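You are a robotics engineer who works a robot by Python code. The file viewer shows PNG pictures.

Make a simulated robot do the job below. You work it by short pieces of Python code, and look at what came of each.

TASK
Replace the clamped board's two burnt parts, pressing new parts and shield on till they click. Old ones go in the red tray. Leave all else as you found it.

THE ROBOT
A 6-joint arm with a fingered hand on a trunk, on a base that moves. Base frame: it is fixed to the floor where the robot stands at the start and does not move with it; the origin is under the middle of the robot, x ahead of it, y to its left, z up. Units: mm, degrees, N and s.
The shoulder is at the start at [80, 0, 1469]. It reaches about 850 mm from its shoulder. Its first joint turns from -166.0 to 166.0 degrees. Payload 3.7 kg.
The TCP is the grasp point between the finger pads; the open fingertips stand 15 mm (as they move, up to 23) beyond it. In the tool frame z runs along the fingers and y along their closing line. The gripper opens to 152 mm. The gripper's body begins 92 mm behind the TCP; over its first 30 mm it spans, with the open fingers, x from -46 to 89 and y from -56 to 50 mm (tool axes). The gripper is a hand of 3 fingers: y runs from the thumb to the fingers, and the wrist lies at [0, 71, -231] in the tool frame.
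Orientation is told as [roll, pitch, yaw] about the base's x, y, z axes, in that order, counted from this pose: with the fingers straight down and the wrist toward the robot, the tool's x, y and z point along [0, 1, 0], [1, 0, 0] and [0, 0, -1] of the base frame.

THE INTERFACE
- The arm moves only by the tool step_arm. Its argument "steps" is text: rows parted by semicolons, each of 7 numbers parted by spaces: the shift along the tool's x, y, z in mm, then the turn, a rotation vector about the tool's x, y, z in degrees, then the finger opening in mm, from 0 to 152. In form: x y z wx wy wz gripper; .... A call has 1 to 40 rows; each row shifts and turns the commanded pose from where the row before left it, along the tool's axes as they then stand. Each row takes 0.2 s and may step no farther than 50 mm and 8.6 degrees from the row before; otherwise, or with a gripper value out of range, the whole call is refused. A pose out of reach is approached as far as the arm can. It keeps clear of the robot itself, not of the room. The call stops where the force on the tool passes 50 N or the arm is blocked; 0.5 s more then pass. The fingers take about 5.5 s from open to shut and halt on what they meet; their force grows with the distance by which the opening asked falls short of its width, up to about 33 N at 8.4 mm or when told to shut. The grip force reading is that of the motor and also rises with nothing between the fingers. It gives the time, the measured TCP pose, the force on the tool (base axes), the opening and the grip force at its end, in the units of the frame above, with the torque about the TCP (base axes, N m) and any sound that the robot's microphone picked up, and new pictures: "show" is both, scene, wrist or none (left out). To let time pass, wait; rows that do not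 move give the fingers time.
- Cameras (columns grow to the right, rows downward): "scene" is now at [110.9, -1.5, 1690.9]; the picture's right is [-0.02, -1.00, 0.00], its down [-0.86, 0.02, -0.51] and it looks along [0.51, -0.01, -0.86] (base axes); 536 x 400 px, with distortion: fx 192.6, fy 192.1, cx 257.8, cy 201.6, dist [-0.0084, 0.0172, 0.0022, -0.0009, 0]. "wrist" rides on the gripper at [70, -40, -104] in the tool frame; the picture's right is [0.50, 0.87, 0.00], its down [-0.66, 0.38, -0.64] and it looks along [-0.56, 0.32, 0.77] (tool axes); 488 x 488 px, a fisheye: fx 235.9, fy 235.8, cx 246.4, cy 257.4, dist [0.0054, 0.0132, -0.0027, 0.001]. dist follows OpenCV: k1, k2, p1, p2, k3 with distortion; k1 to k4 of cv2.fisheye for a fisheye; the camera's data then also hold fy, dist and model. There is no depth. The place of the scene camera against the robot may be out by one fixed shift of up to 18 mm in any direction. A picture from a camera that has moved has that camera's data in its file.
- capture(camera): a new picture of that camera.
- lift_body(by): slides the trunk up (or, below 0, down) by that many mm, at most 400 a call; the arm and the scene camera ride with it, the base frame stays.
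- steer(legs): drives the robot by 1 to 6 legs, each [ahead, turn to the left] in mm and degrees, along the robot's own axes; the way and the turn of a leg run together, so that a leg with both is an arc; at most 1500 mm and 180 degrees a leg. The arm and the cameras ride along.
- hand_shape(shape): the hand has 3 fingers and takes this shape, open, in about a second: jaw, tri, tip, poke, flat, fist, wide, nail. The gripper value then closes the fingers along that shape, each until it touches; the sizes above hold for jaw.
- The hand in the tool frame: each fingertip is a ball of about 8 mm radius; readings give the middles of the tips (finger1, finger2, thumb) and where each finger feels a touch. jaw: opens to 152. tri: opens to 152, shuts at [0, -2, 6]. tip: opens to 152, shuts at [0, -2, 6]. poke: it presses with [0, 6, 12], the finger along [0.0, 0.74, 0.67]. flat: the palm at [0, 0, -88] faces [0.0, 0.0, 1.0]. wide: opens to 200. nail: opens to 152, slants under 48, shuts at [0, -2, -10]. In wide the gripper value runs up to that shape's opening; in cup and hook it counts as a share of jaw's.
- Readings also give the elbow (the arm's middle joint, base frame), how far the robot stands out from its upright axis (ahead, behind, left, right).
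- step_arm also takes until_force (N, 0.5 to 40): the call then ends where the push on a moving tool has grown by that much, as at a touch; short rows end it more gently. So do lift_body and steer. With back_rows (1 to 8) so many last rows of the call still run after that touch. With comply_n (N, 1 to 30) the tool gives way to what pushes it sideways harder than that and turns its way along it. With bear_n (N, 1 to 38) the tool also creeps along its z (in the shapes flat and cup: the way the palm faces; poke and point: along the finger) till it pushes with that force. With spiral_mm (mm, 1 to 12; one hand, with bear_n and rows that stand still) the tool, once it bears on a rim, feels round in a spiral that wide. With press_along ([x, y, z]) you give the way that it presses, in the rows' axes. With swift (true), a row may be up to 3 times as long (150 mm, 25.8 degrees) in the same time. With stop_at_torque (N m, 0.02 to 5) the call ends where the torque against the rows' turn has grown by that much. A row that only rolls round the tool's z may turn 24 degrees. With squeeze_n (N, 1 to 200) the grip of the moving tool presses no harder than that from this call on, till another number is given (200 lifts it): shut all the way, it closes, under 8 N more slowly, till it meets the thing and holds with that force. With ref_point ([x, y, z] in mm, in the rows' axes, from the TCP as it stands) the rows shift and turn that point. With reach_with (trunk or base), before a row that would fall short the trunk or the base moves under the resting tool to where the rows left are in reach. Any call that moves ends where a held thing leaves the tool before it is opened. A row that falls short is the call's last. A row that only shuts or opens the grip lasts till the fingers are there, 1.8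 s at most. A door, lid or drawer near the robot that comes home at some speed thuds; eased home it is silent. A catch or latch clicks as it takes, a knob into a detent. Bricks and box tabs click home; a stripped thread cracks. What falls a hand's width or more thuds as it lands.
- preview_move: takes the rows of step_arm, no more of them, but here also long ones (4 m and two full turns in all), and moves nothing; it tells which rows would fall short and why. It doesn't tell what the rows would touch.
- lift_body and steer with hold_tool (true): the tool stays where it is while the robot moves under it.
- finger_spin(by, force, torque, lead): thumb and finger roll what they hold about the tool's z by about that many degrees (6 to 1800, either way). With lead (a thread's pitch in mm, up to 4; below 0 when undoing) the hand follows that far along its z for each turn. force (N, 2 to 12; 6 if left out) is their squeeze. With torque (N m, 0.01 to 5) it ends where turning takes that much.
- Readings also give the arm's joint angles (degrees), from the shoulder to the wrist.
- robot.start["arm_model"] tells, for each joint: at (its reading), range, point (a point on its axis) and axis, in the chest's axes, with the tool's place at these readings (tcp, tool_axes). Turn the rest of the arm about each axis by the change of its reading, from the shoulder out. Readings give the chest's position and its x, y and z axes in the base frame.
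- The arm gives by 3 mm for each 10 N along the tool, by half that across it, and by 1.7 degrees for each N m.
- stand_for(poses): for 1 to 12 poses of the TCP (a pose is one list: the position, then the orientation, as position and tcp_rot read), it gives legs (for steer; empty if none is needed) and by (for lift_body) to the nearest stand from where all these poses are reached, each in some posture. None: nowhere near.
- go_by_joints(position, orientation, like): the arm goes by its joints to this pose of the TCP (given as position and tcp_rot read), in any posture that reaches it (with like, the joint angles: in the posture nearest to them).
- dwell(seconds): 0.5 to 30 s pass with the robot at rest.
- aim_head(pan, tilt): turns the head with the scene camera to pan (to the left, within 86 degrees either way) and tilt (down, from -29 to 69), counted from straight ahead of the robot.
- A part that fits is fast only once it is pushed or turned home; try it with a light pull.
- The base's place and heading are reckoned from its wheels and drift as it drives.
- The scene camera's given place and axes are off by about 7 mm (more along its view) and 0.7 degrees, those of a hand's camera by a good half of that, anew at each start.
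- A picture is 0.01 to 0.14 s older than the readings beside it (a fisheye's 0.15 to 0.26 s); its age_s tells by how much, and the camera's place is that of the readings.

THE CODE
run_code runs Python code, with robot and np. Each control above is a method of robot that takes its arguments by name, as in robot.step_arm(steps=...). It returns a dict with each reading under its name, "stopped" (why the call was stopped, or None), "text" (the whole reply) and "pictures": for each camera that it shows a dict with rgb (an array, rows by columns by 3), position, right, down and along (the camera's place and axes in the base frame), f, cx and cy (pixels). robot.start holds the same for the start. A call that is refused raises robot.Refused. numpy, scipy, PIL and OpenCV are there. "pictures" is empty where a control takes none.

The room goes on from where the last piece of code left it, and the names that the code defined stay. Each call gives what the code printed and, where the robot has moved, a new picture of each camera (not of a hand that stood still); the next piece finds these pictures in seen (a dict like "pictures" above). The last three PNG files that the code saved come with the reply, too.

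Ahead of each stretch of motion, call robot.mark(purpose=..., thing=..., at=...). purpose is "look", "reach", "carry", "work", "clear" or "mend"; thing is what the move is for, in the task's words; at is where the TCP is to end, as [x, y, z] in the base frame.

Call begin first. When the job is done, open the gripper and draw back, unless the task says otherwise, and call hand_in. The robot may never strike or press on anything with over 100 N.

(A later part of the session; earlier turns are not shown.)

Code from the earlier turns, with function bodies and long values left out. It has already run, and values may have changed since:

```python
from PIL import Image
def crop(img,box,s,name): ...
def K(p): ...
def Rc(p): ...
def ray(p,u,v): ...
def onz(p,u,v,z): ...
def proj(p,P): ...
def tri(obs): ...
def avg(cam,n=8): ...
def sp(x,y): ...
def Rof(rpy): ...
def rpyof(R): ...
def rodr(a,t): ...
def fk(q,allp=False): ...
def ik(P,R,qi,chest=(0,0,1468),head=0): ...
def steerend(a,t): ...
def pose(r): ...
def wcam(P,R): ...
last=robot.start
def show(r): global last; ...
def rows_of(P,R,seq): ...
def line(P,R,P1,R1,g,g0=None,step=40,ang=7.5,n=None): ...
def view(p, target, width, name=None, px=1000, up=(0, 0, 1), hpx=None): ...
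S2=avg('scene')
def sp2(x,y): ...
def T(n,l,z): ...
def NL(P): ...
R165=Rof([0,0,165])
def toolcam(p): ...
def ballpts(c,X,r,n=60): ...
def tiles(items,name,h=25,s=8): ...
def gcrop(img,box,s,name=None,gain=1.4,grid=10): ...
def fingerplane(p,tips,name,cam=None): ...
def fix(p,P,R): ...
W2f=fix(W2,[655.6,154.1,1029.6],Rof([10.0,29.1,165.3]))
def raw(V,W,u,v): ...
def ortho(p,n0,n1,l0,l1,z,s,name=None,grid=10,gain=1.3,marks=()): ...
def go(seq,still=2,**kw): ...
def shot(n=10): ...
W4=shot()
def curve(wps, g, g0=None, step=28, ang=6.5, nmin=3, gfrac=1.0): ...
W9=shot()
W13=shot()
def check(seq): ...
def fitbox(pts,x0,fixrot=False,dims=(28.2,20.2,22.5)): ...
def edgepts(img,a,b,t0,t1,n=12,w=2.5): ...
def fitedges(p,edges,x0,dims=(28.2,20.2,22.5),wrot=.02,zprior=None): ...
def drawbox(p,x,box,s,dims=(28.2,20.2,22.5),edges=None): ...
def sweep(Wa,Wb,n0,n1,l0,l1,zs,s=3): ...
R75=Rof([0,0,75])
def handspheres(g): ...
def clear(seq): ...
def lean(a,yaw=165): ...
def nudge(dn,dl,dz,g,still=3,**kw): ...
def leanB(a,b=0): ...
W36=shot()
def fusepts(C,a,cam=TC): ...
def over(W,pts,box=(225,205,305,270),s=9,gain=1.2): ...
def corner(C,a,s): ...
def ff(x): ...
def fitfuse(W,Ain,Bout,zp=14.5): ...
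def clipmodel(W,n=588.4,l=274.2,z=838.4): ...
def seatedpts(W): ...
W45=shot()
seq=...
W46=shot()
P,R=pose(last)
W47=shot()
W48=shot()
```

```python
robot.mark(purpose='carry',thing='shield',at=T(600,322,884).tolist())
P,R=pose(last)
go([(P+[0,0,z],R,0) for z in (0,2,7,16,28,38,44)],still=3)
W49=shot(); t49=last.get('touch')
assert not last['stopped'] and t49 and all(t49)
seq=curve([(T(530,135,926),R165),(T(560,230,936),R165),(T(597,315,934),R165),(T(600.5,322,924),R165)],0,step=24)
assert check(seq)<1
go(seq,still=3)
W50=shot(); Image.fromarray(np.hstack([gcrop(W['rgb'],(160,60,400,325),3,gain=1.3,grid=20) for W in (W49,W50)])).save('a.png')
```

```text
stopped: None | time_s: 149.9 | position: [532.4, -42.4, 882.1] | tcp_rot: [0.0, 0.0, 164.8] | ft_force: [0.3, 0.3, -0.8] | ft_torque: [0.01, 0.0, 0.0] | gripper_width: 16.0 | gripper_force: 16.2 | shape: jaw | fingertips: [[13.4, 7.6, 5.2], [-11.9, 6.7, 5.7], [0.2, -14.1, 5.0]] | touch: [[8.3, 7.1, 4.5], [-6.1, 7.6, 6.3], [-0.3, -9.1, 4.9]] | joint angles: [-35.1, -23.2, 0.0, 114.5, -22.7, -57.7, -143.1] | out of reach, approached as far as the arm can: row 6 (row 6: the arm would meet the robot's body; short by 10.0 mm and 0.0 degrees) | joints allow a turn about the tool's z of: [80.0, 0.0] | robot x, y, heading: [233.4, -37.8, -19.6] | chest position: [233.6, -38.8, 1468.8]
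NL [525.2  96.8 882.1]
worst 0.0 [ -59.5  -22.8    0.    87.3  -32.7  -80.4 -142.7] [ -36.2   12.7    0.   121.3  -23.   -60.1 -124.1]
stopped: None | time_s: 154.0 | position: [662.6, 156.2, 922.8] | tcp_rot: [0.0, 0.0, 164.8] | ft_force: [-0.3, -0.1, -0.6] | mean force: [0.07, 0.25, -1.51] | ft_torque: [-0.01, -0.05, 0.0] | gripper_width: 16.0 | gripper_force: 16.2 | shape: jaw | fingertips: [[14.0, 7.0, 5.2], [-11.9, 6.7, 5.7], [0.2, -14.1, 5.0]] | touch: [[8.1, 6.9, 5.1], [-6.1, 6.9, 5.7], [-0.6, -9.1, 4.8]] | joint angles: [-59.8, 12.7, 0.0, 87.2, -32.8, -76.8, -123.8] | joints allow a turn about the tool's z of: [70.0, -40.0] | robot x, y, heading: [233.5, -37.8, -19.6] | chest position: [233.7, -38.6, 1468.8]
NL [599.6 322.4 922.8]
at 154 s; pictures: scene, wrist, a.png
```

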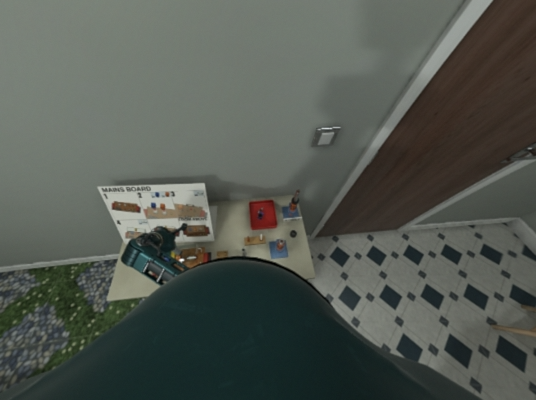

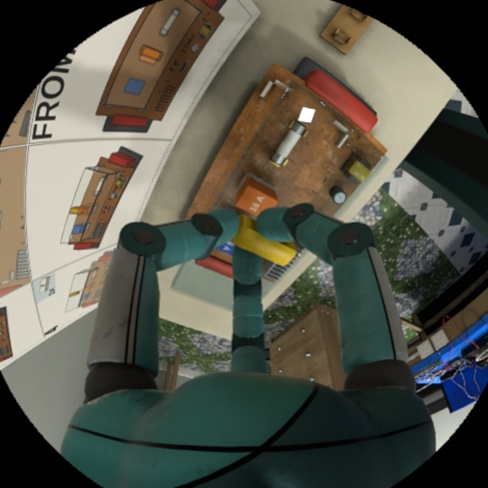

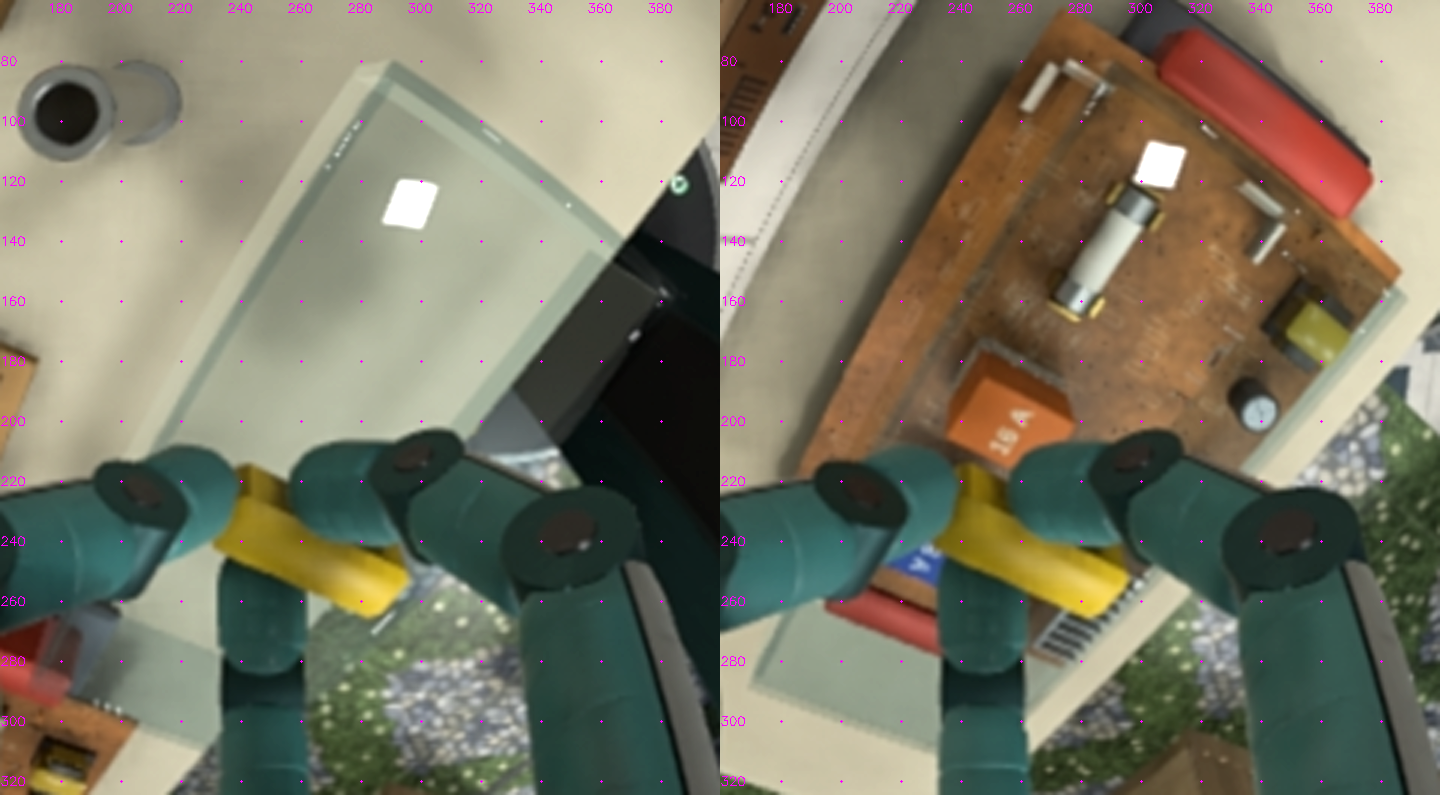

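```python
Image.fromarray(np.vstack([ortho(W50,540,640,225,420,922.8-14.7,7,grid=5,gain=1.3),ortho(W4,540,640,225,420,869.2,7,grid=5,gain=1.3)])).save('a.png')
W49s=fix(W49,W50['P'],W50['R']); W48s=fix(W48,W50['P'],W50['R'])
Image.fromarray(np.vstack([ortho(W49s,540,640,225,420,922.8-14.7,7,grid=5,gain=1.3),ortho(W49s,540,640,225,420,922.8-14.7-40,7,grid=5,gain=1.3)])).save('b.png')
Image.fromarray(np.vstack([ortho(W,540,640,225,420,835,7,grid=5,gain=1.3) for W in (W13,W50)])).save('c.png')
```

```text
at 154 s; pictures: a.png, b.png, c.png
```

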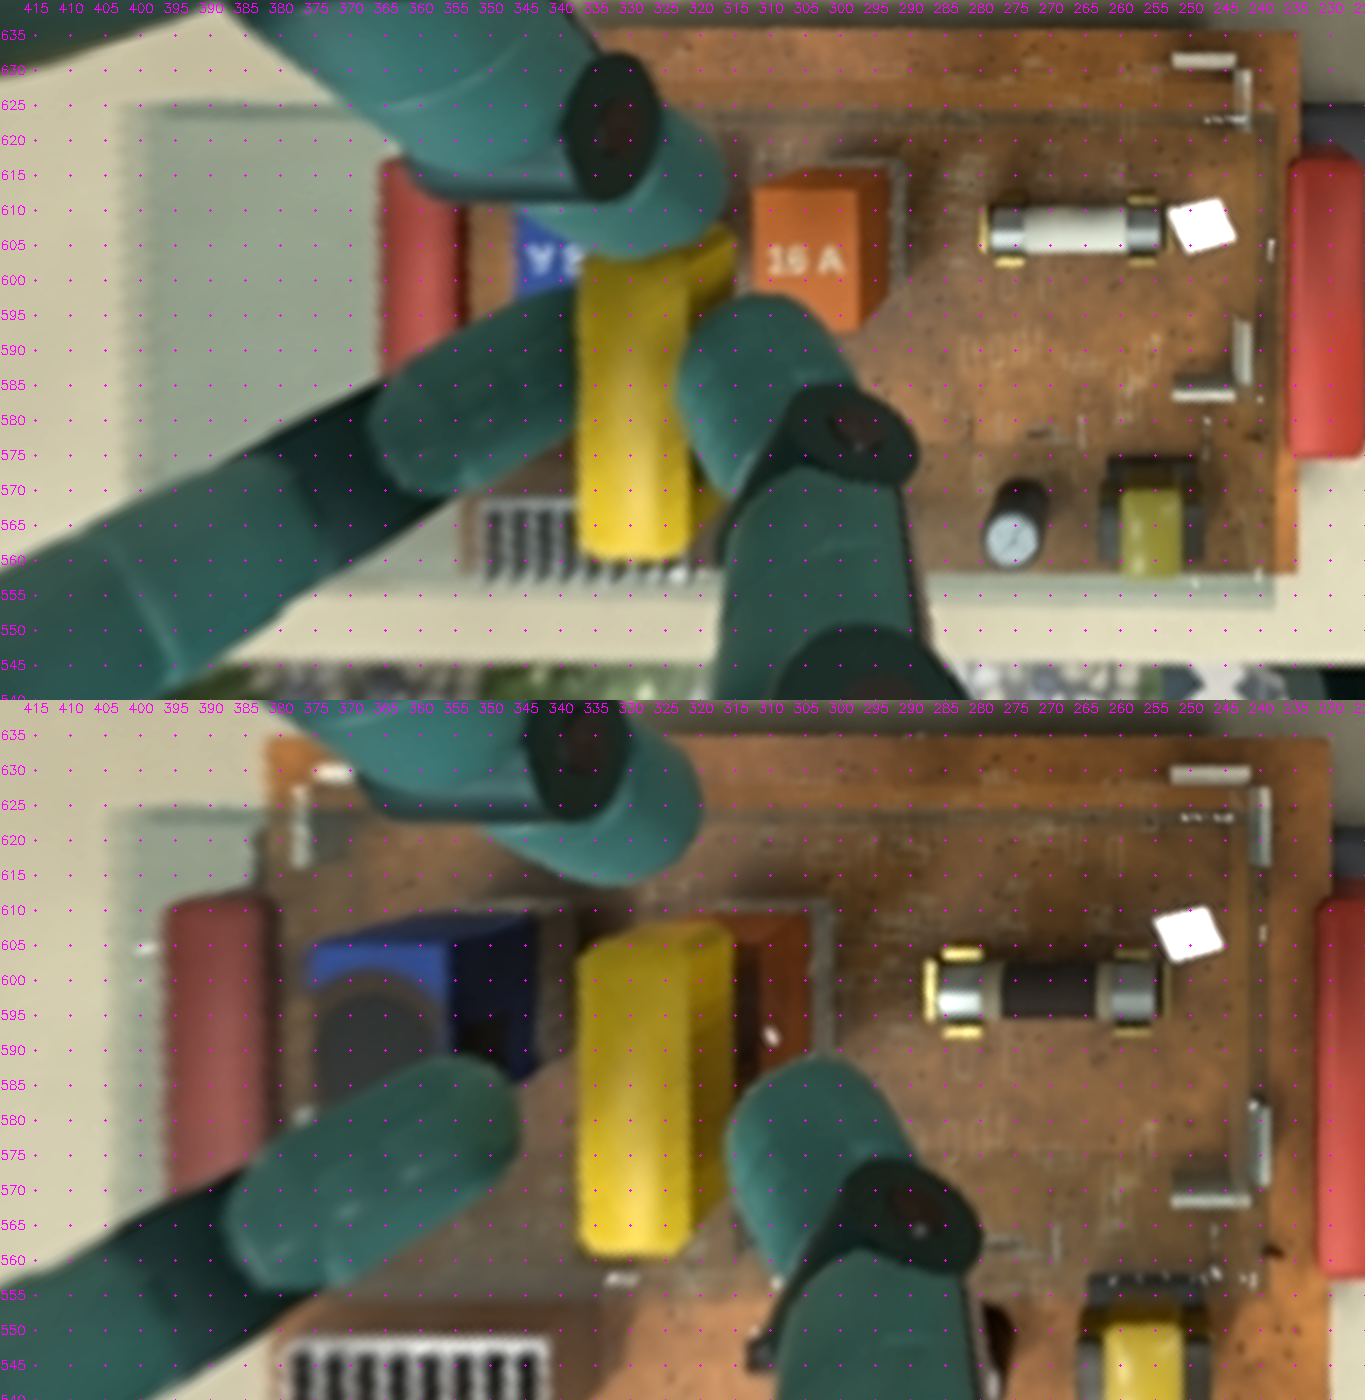

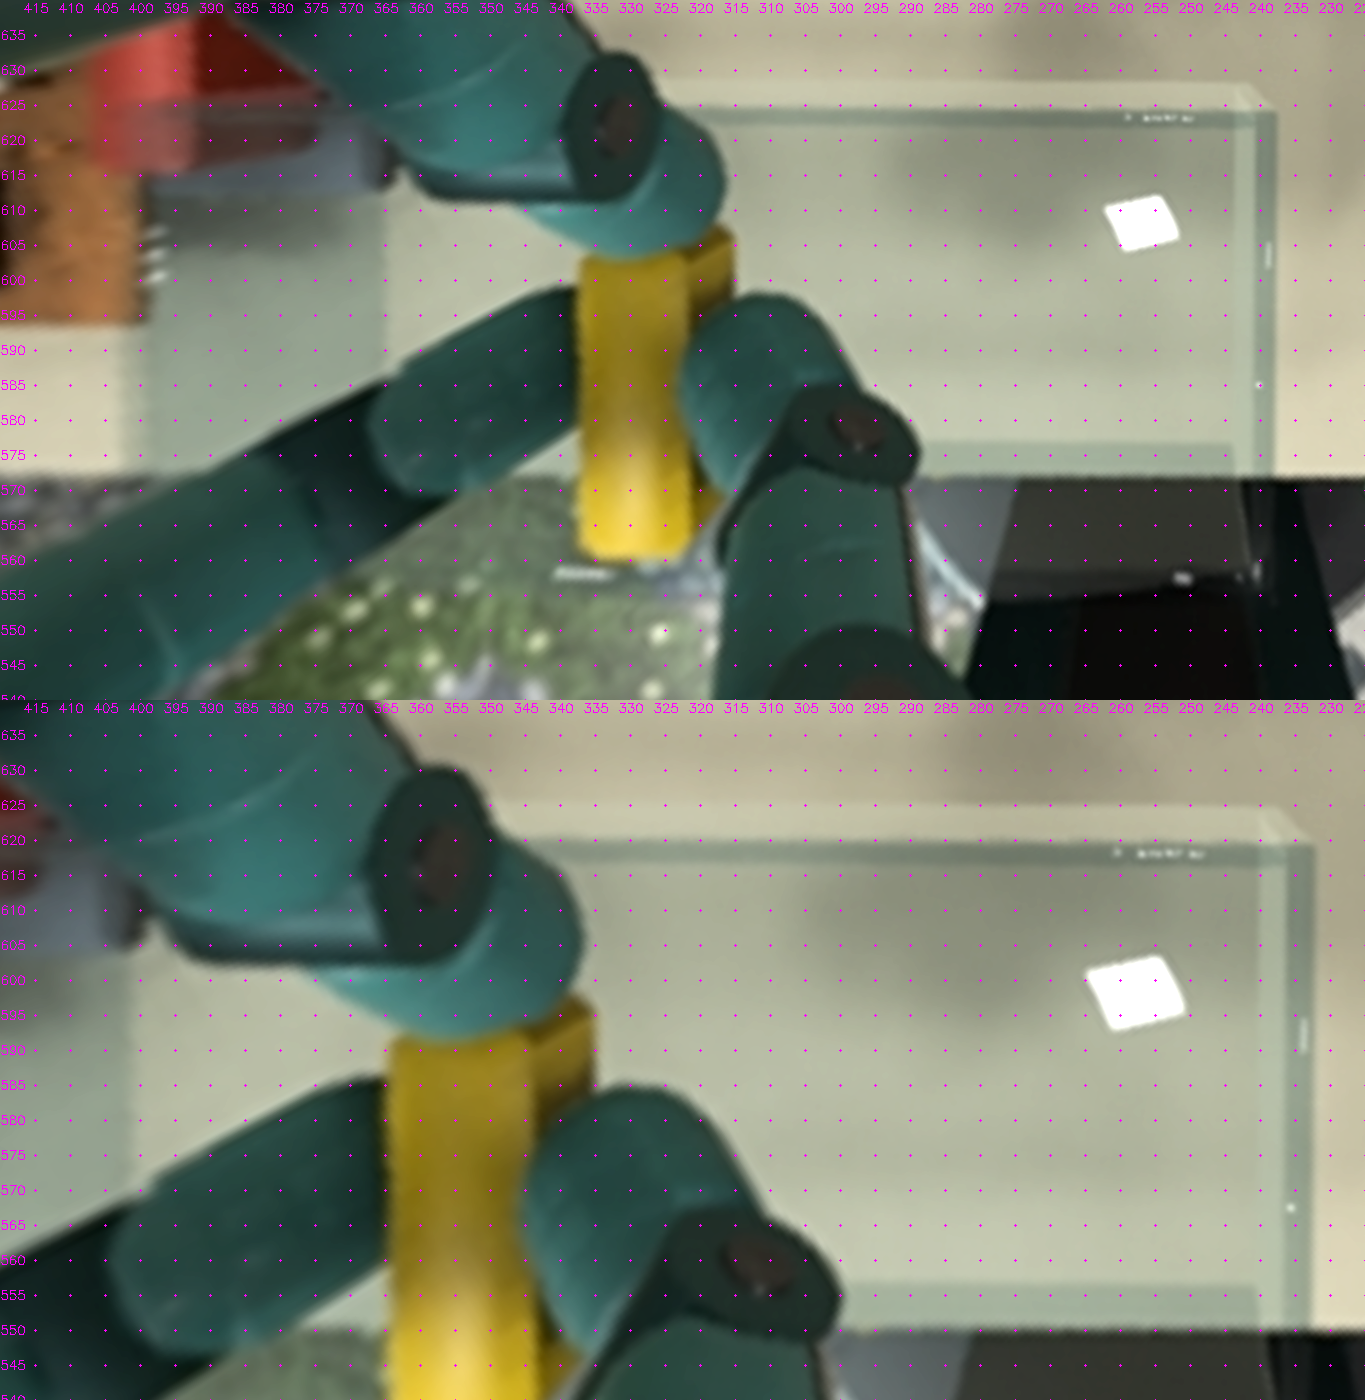

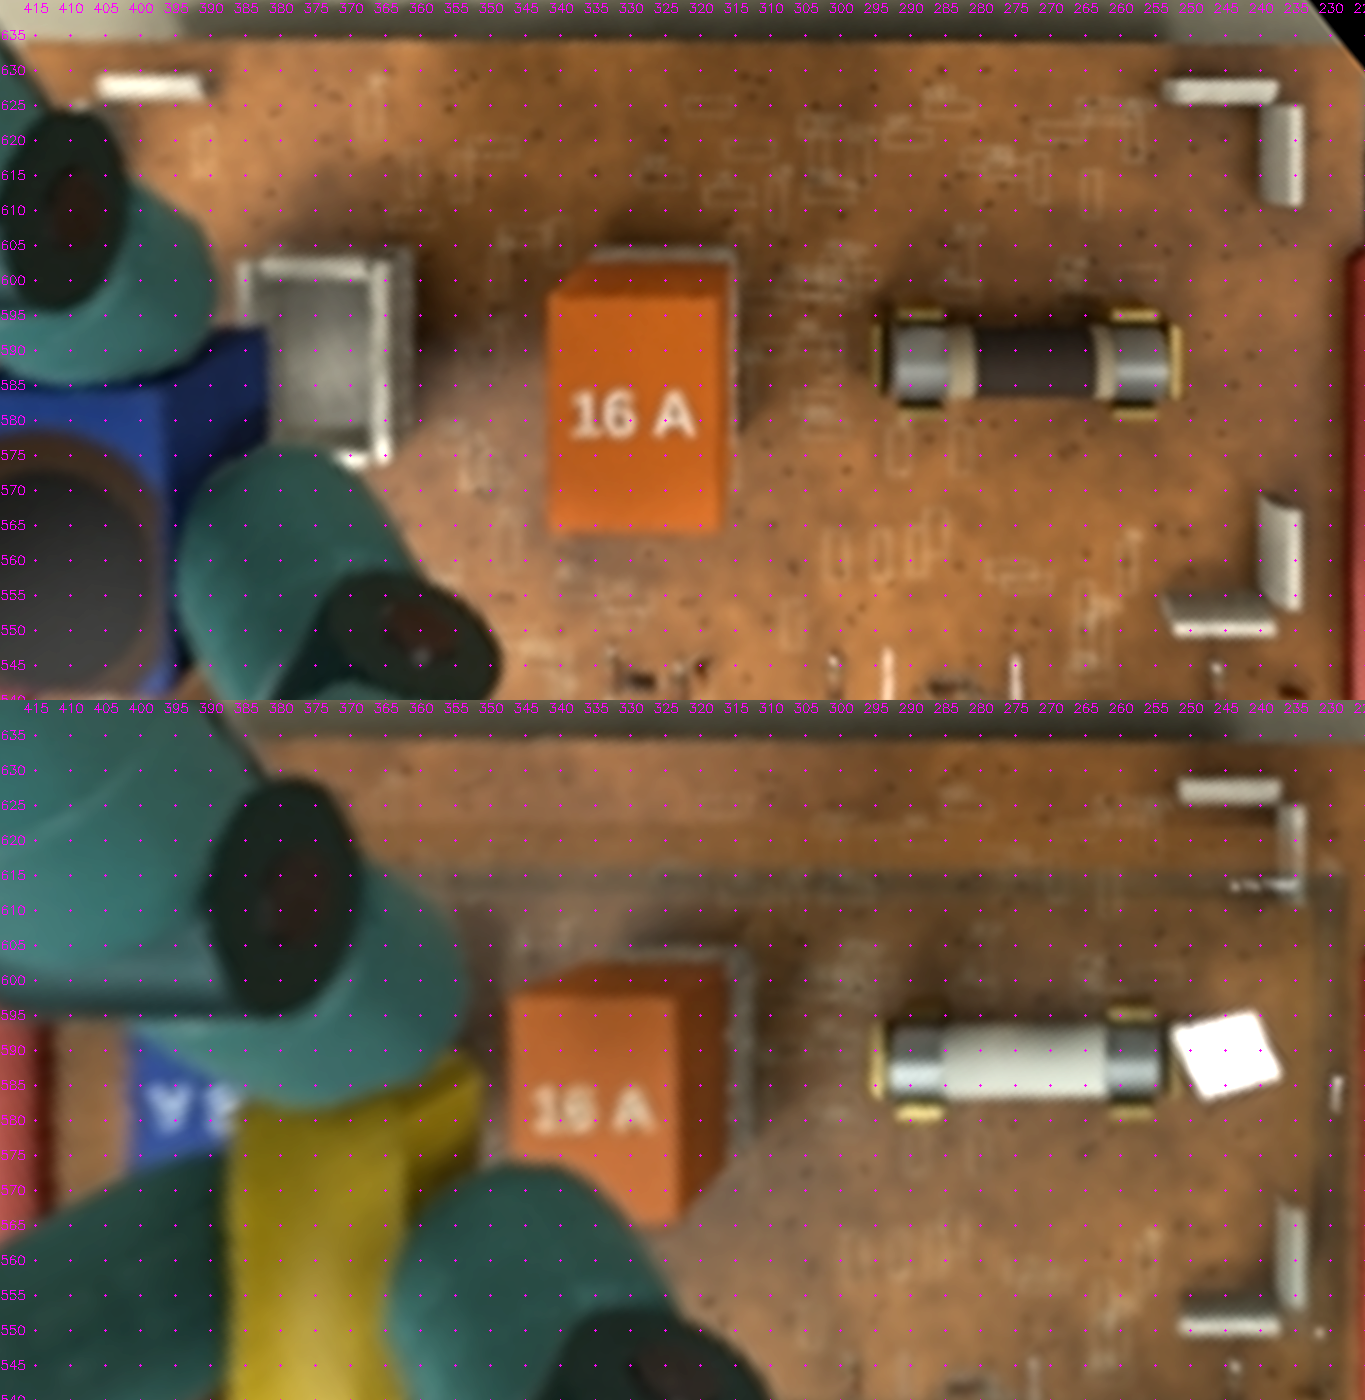

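```python
RS=Rof([0,0,165.2])
go(curve([(T(599.3,323.5,894.5),RS)],0,step=7),still=3,until_force=4)
W51=shot(); z=W51['P'][2]
Image.fromarray(np.vstack([ortho(W51,540,640,225,420,z-14.7,7,grid=5,gain=1.3),ortho(W51,540,640,225,420,z-14.7-41,7,grid=5,gain=1.3)])).save('a.png')
```

```text
stopped: None | time_s: 156.4 | position: [661.9, 157.1, 895.0] | tcp_rot: [0.2, -0.1, 165.4] | ft_force: [-0.5, 0.5, -0.3] | mean force: [0.18, 0.08, -0.85] | ft_torque: [0.03, 0.0, 0.05] | gripper_width: 16.1 | gripper_force: 16.1 | shape: jaw | fingertips: [[14.0, 7.0, 5.2], [-11.9, 6.7, 5.7], [-0.5, -15.0, 4.7]] | touch: [[8.4, 7.2, 4.8], [-5.9, 7.0, 6.4], [-0.3, -8.5, 4.6]] | joint angles: [-59.9, 12.8, 0.0, 81.0, -33.6, -71.5, -120.6] | joints allow a turn about the tool's z of: [300.0, -40.0] | robot x, y, heading: [233.5, -37.8, -19.6] | chest position: [233.7, -38.6, 1468.8]
NL [598.7 323.1 895. ]
at 156 s; pictures: scene, wrist, a.png
```

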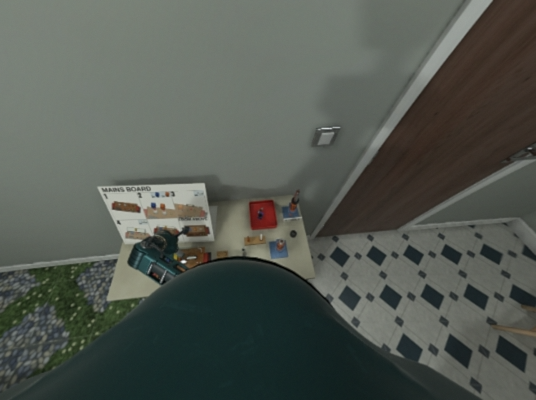

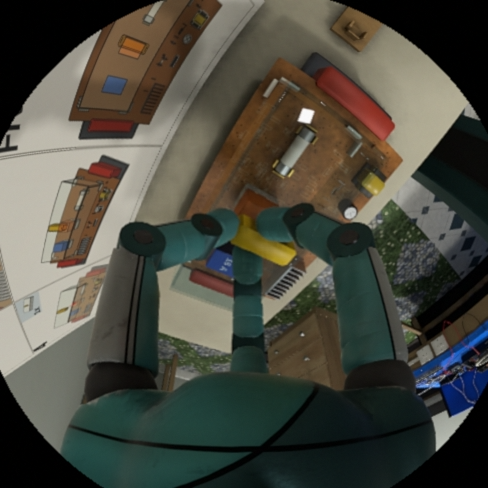

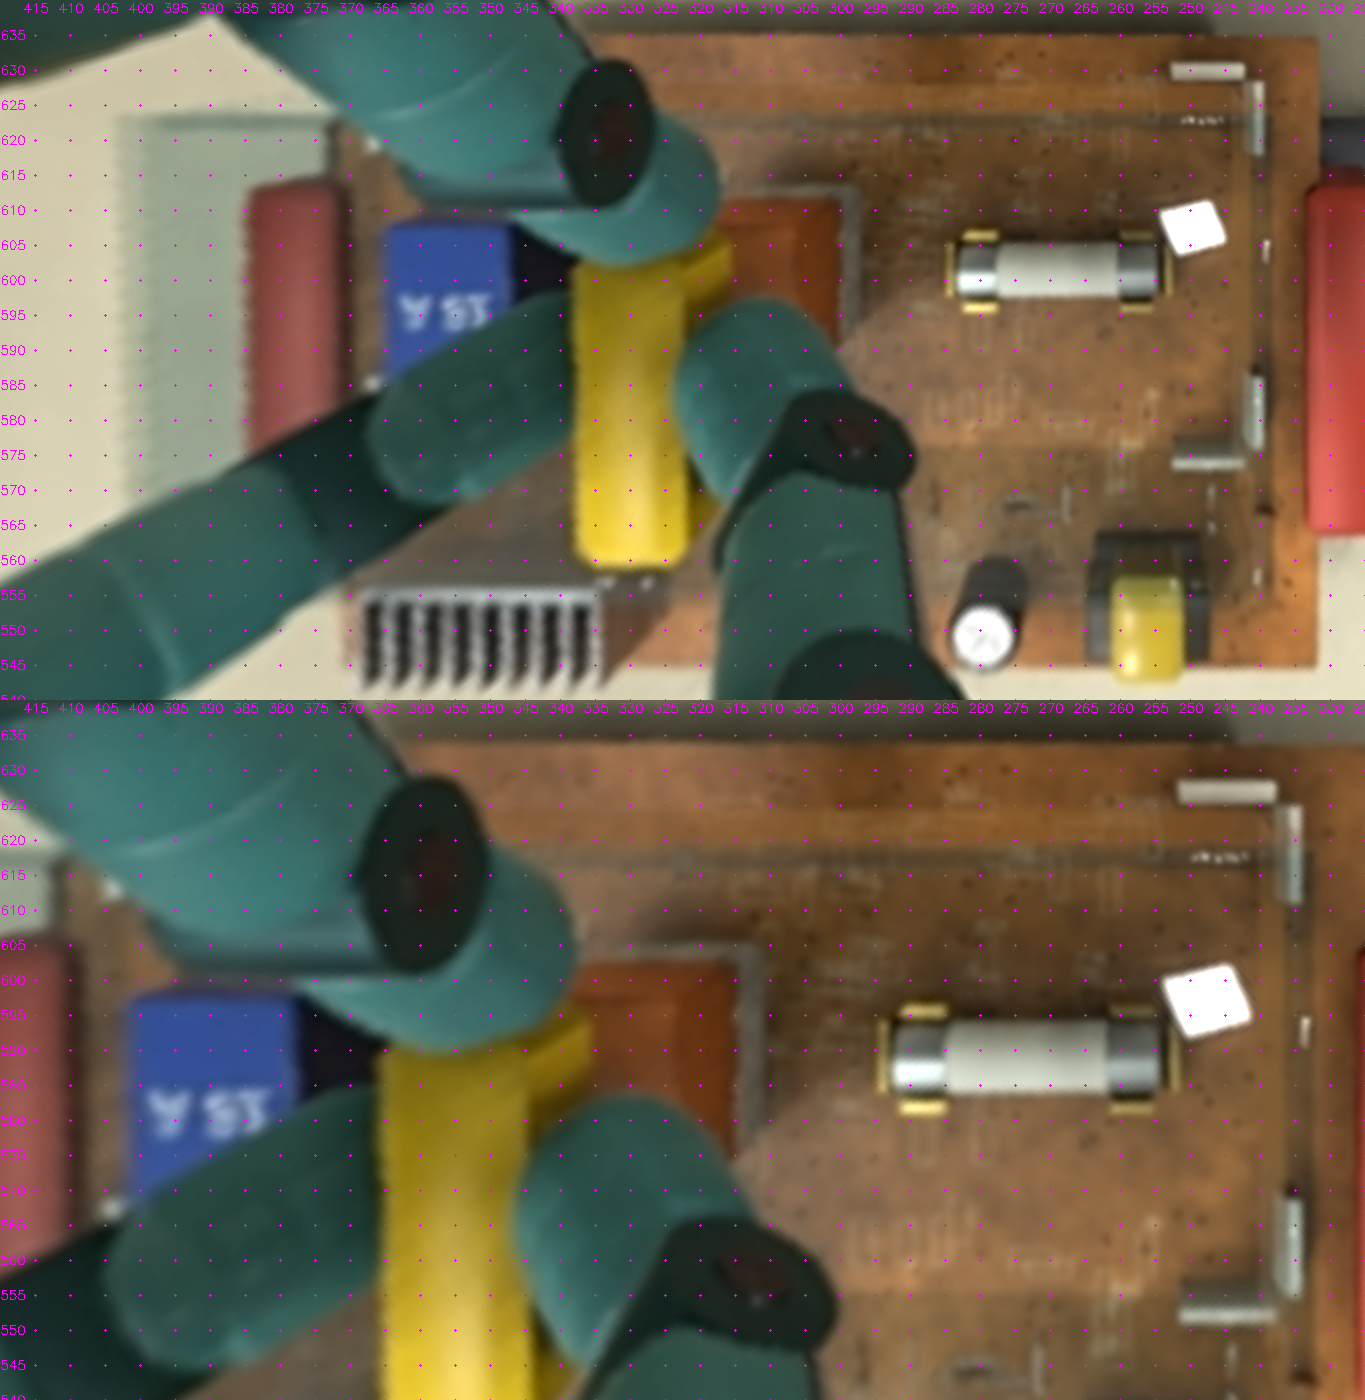

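```python
robot.mark(purpose='work',thing='shield',at=T(599.2,323.3,883.5).tolist())
P,R=pose(last)
go([(T(599.2,323.3,z),R,0) for z in np.linspace(893.3,879.5,10)],still=0,until_force=14)
W52=shot()
Image.fromarray(np.vstack([ortho(W,540,640,225,420,869.2,7,grid=5,gain=1.3) for W in (W52,W4)])).save('a.png')
```

```text
stopped: None | time_s: 158.9 | position: [663.1, 156.0, 883.5] | tcp_rot: [-0.1, -0.1, 165.5] | ft_force: [-1.7, -2.3, 6.2] | ft_torque: [0.1, 0.02, 0.03] | gripper_width: 16.0 | gripper_force: 16.2 | shape: jaw | fingertips: [[14.0, 7.0, 5.2], [-11.9, 6.7, 5.7], [-0.5, -15.0, 4.7]] | touch: [[8.0, 7.7, 4.9], [-7.7, 6.2, 8.8], [-0.3, -8.9, 5.2]] | joint angles: [-59.8, 13.0, 0.0, 78.0, -34.0, -69.1, -119.1] | joints allow a turn about the tool's z of: [300.0, -40.0] | robot x, y, heading: [233.4, -37.8, -19.6] | chest position: [233.1, -39.5, 1469.6] | heard: snap
NL [600.1 322.3 883.5]
at 159 s; pictures: scene, wrist, a.png
```

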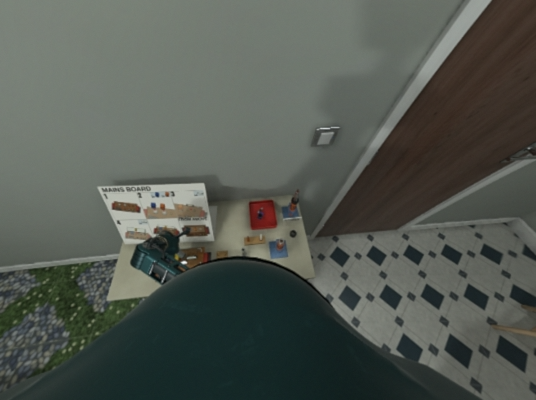

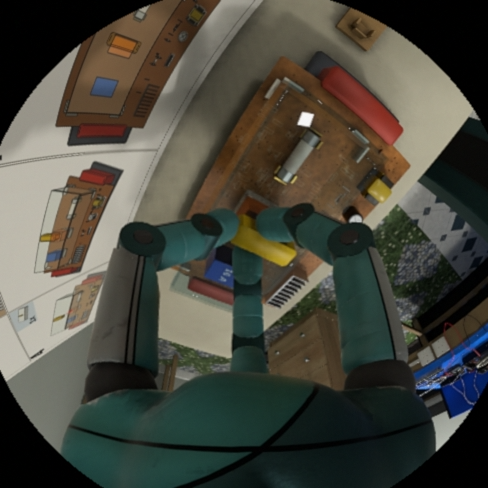

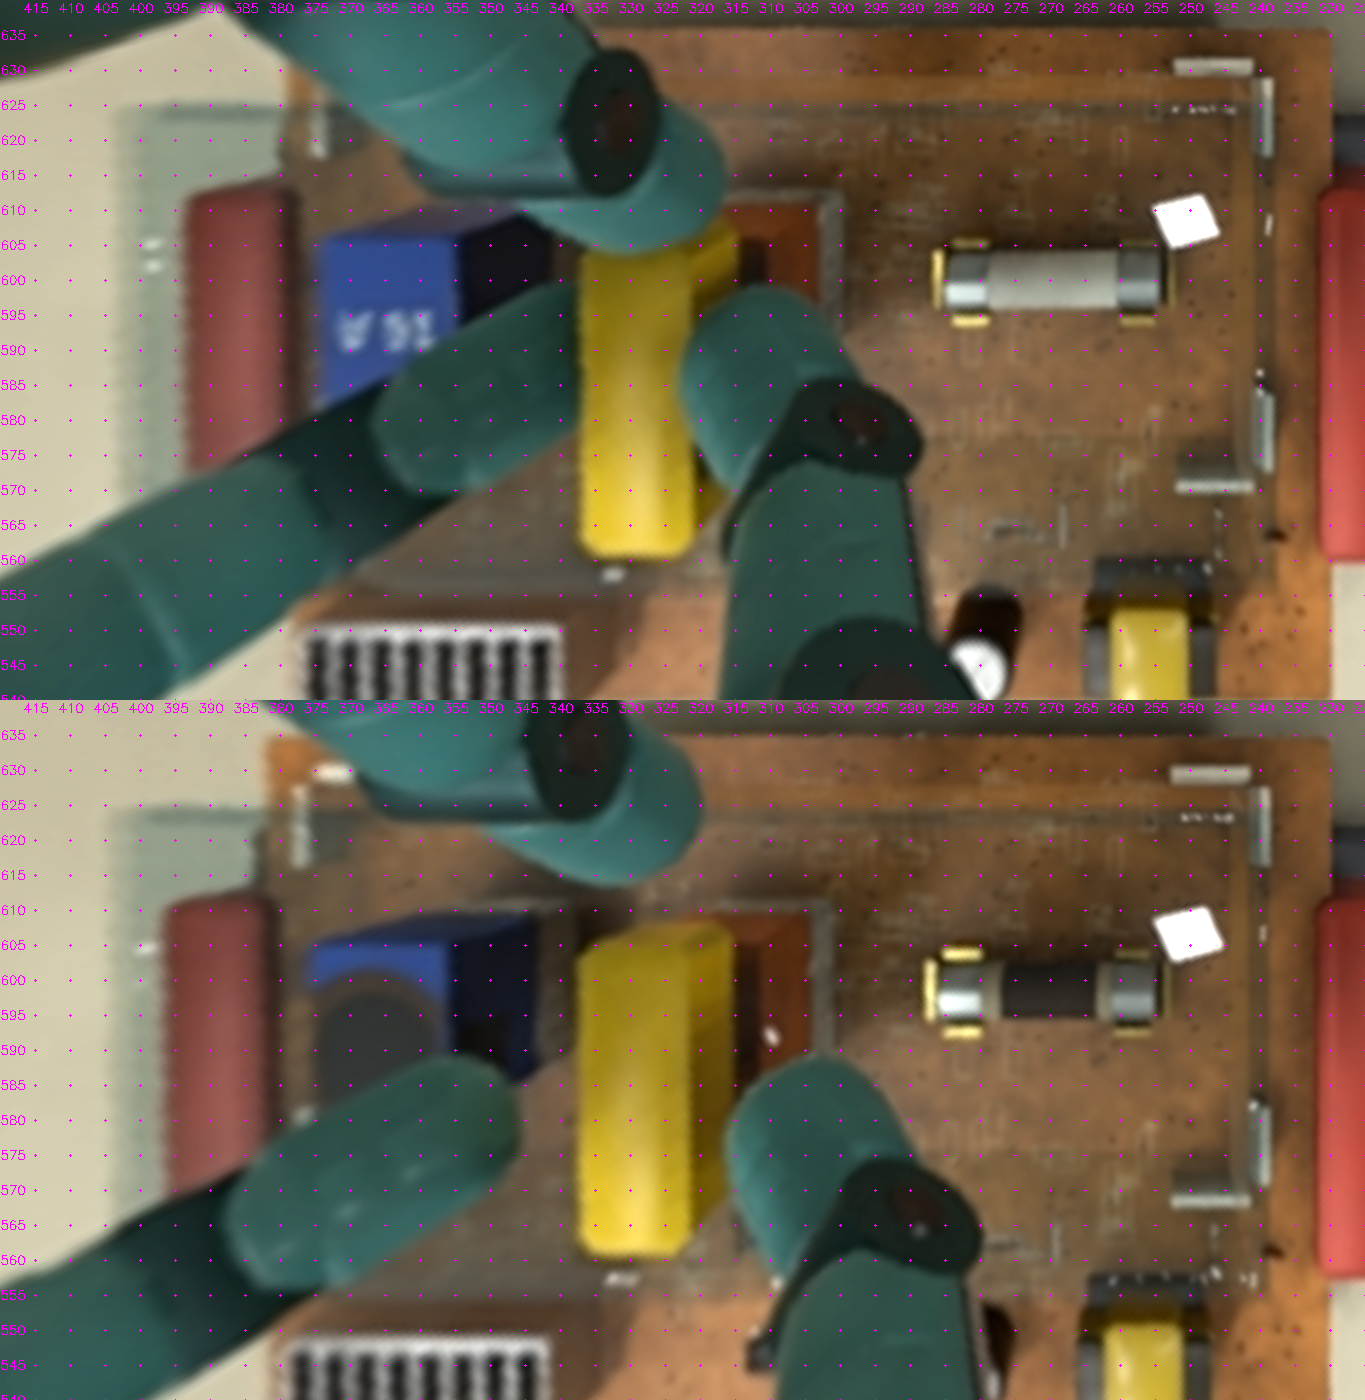

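```python
def brief(r):
    global last; last=r; print(NL(np.array(r['position'])),r.get('mean force'),r.get('heard'),r['stopped']); return r
brief(robot.step_arm(steps='0.3 0 -2 0 0 0 0; 0.3 0 -1.6 0 0 0 0'+'; 0 0 0 0 0 0 0'*4))
for i in range(4):
    if last['mean force'][2]<-2.2 or last.get('heard'): break
    brief(robot.step_arm(steps='0 0 -0.5 0 0 0 0'+'; 0 0 0 0 0 0 0'*4))
W53=shot()
```

```text
[600.1 322.4 883.8] [-0.9, -2.24, -1.78] None None
[600.1 322.4 883.8] [-0.99, -2.27, -2.0] None None
[600.1 322.3 884. ] [-0.84, -1.41, -4.62] None None
at 164 s; pictures: scene, wrist
```

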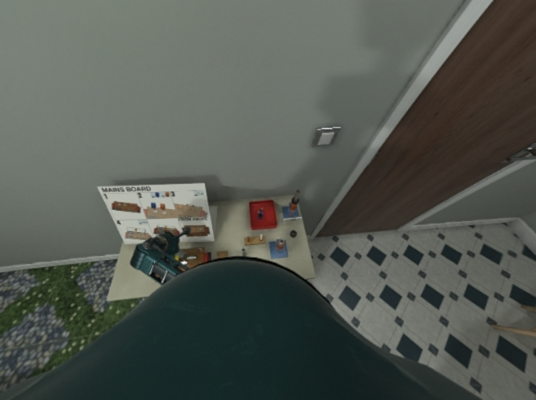

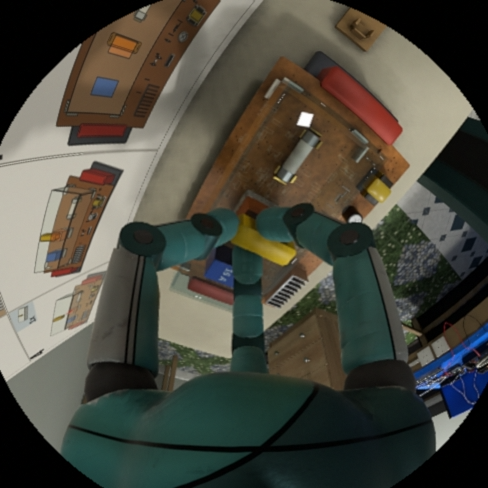

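```python
robot.mark(purpose='clear',thing='shield',at=T(560,315,1000).tolist())
brief(robot.step_arm(steps='0.3 0 1.6 0 0 0 0; 0 0 0 0 0 0 0; 0 0 0 0 0 0 38; 0 0 0 0 0 0 38'))
seq=curve([(T(599,322,915),R165),(T(560,315,1000),R165)],110,g0=40,step=12)
assert check(seq)<1
go(seq,still=4)
W54=shot(); S4=avg('scene',10)
Image.fromarray(np.vstack([ortho(W,495,645,195,450,850,5,grid=0,gain=1.3) for W in (W54,W2f)])).save('a.png')
Image.fromarray(np.vstack([gcrop(S['rgb'],(135,180,325,265),7,gain=1.2,grid=50) for S in (S4,S2)])).save('b.png')
```

```text
[599.8 322.8 885.4] [-0.28, -0.11, 0.77] None None
worst 0.0 [ -64.4   10.5    0.    80.1  -33.8  -94.1 -130. ] [ -59.5   12.6    0.   107.3  -32.5  -70.3 -120.2]
stopped: None | time_s: 169.4 | position: [621.6, 158.8, 998.3] | tcp_rot: [0.1, -0.1, 164.8] | ft_force: [-0.5, 0.7, 0.6] | mean force: [0.18, -0.2, 0.1] | ft_torque: [0.0, -0.01, 0.02] | gripper_width: 107.3 | gripper_force: 0.1 | shape: jaw | fingertips: [[54.6, 32.2, 7.0], [-54.9, 32.2, 6.2], [0.1, -63.2, 5.8]] | joint angles: [-64.7, 10.6, 0.0, 106.7, -34.0, -93.9, -129.5] | joints allow a turn about the tool's z of: [40.0, -40.0] | robot x, y, heading: [233.5, -37.8, -19.6] | chest position: [234.6, -38.2, 1468.7]
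NL [559.3 314.3 998.3]
at 169 s; pictures: scene, wrist, a.png, b.png
```

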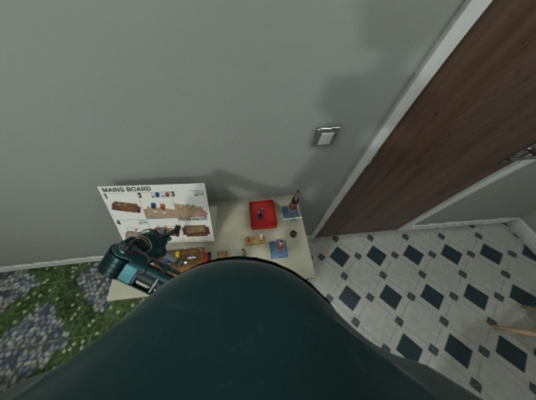

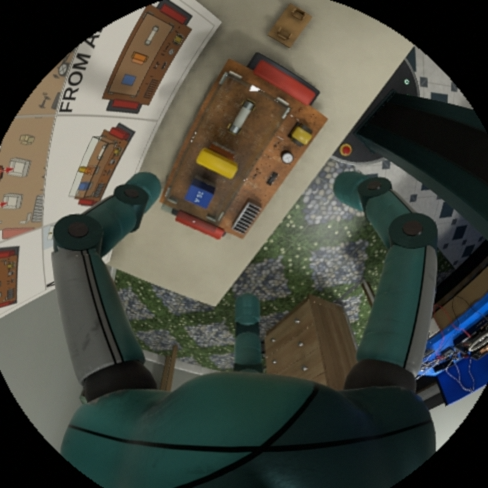

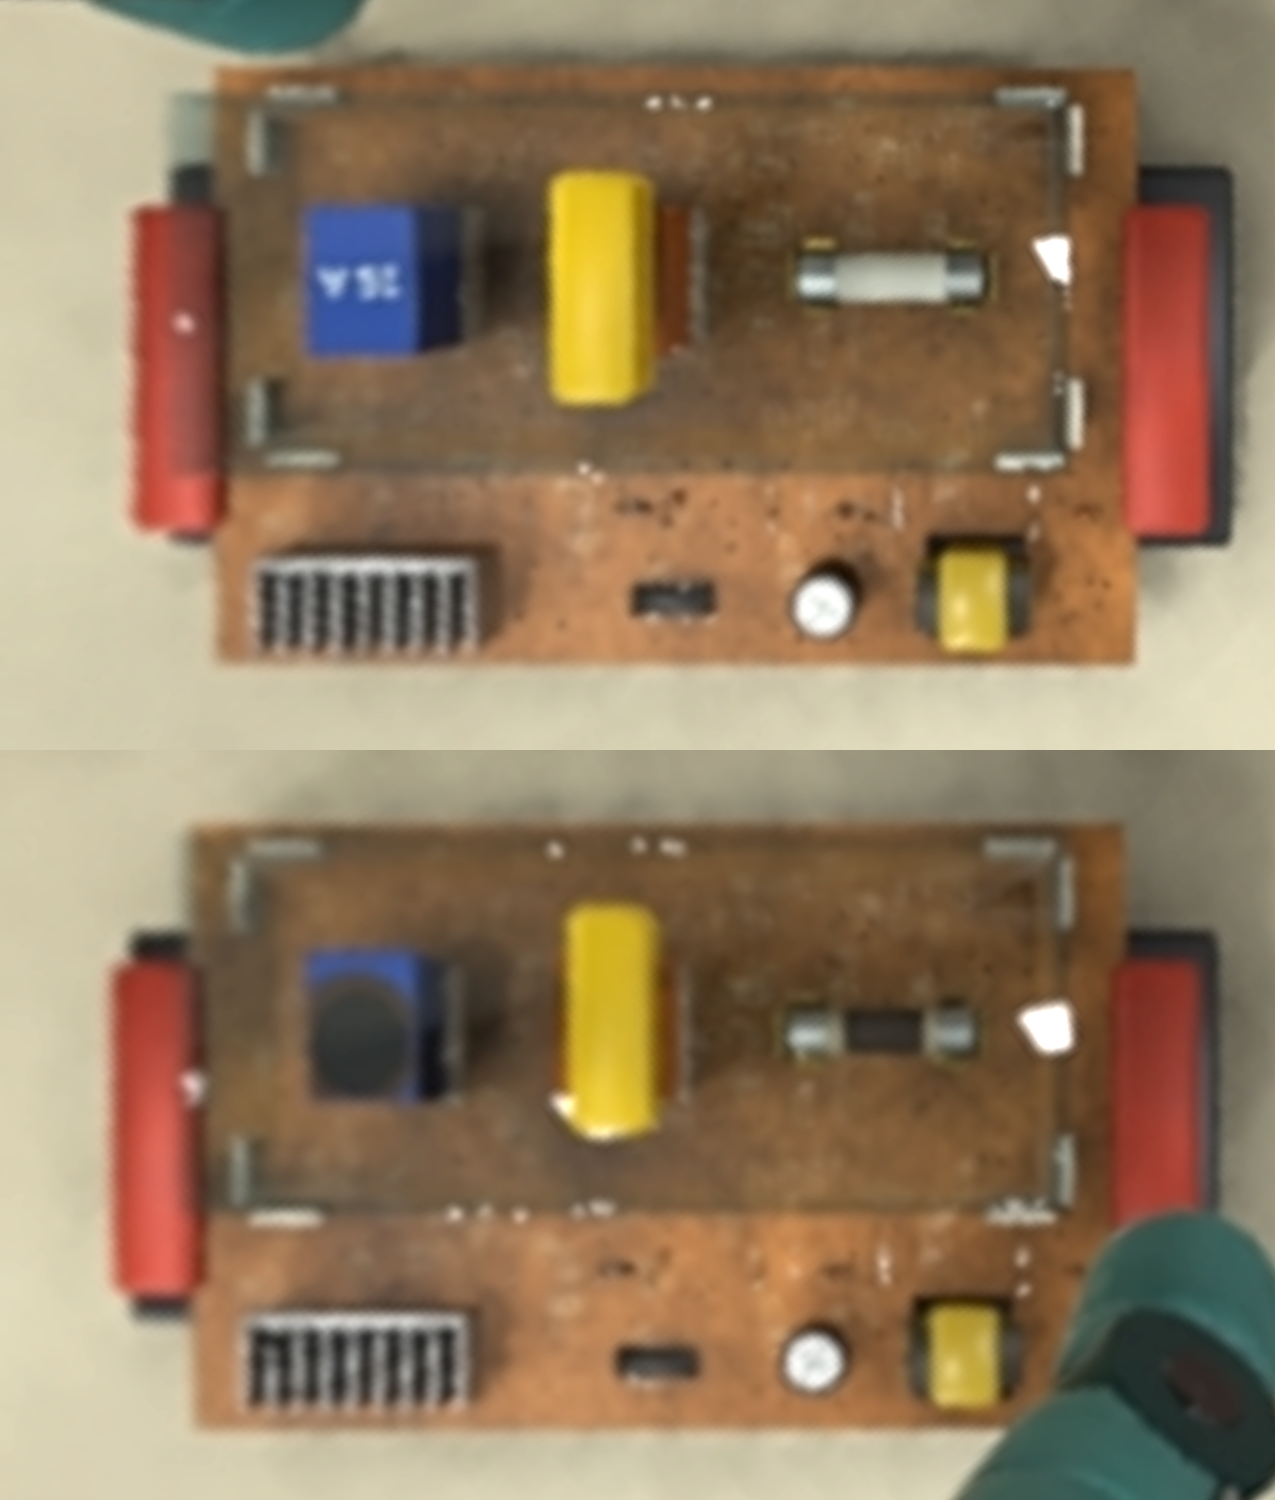

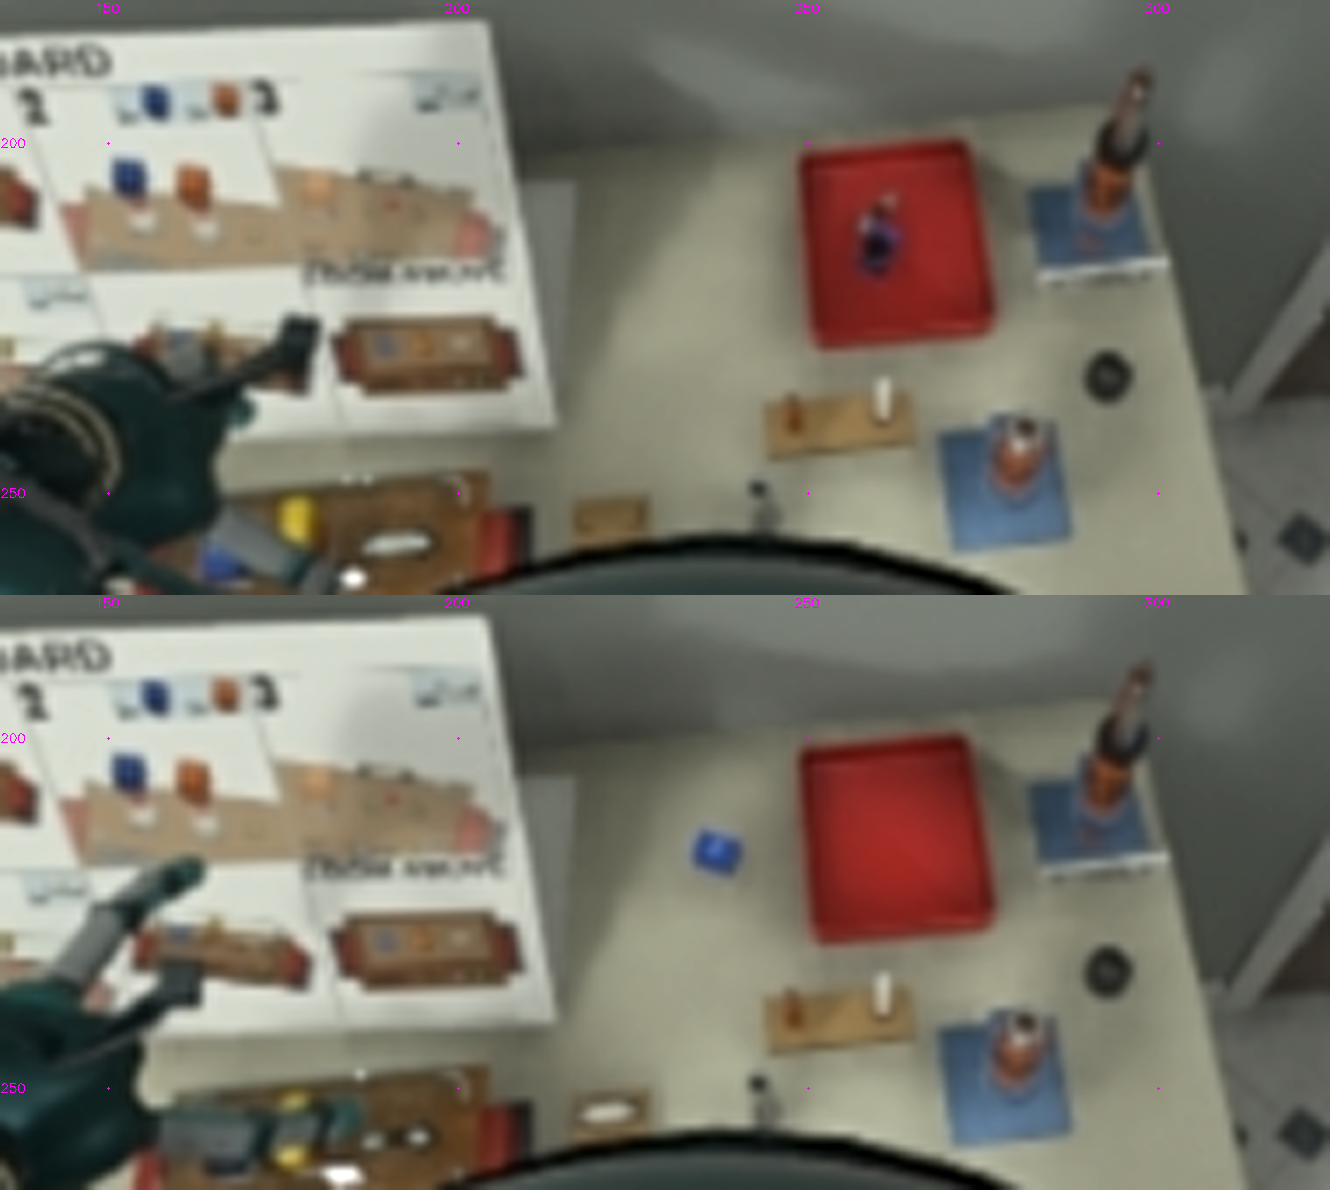

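Request:
hand_in()

```text
Handed in.
```

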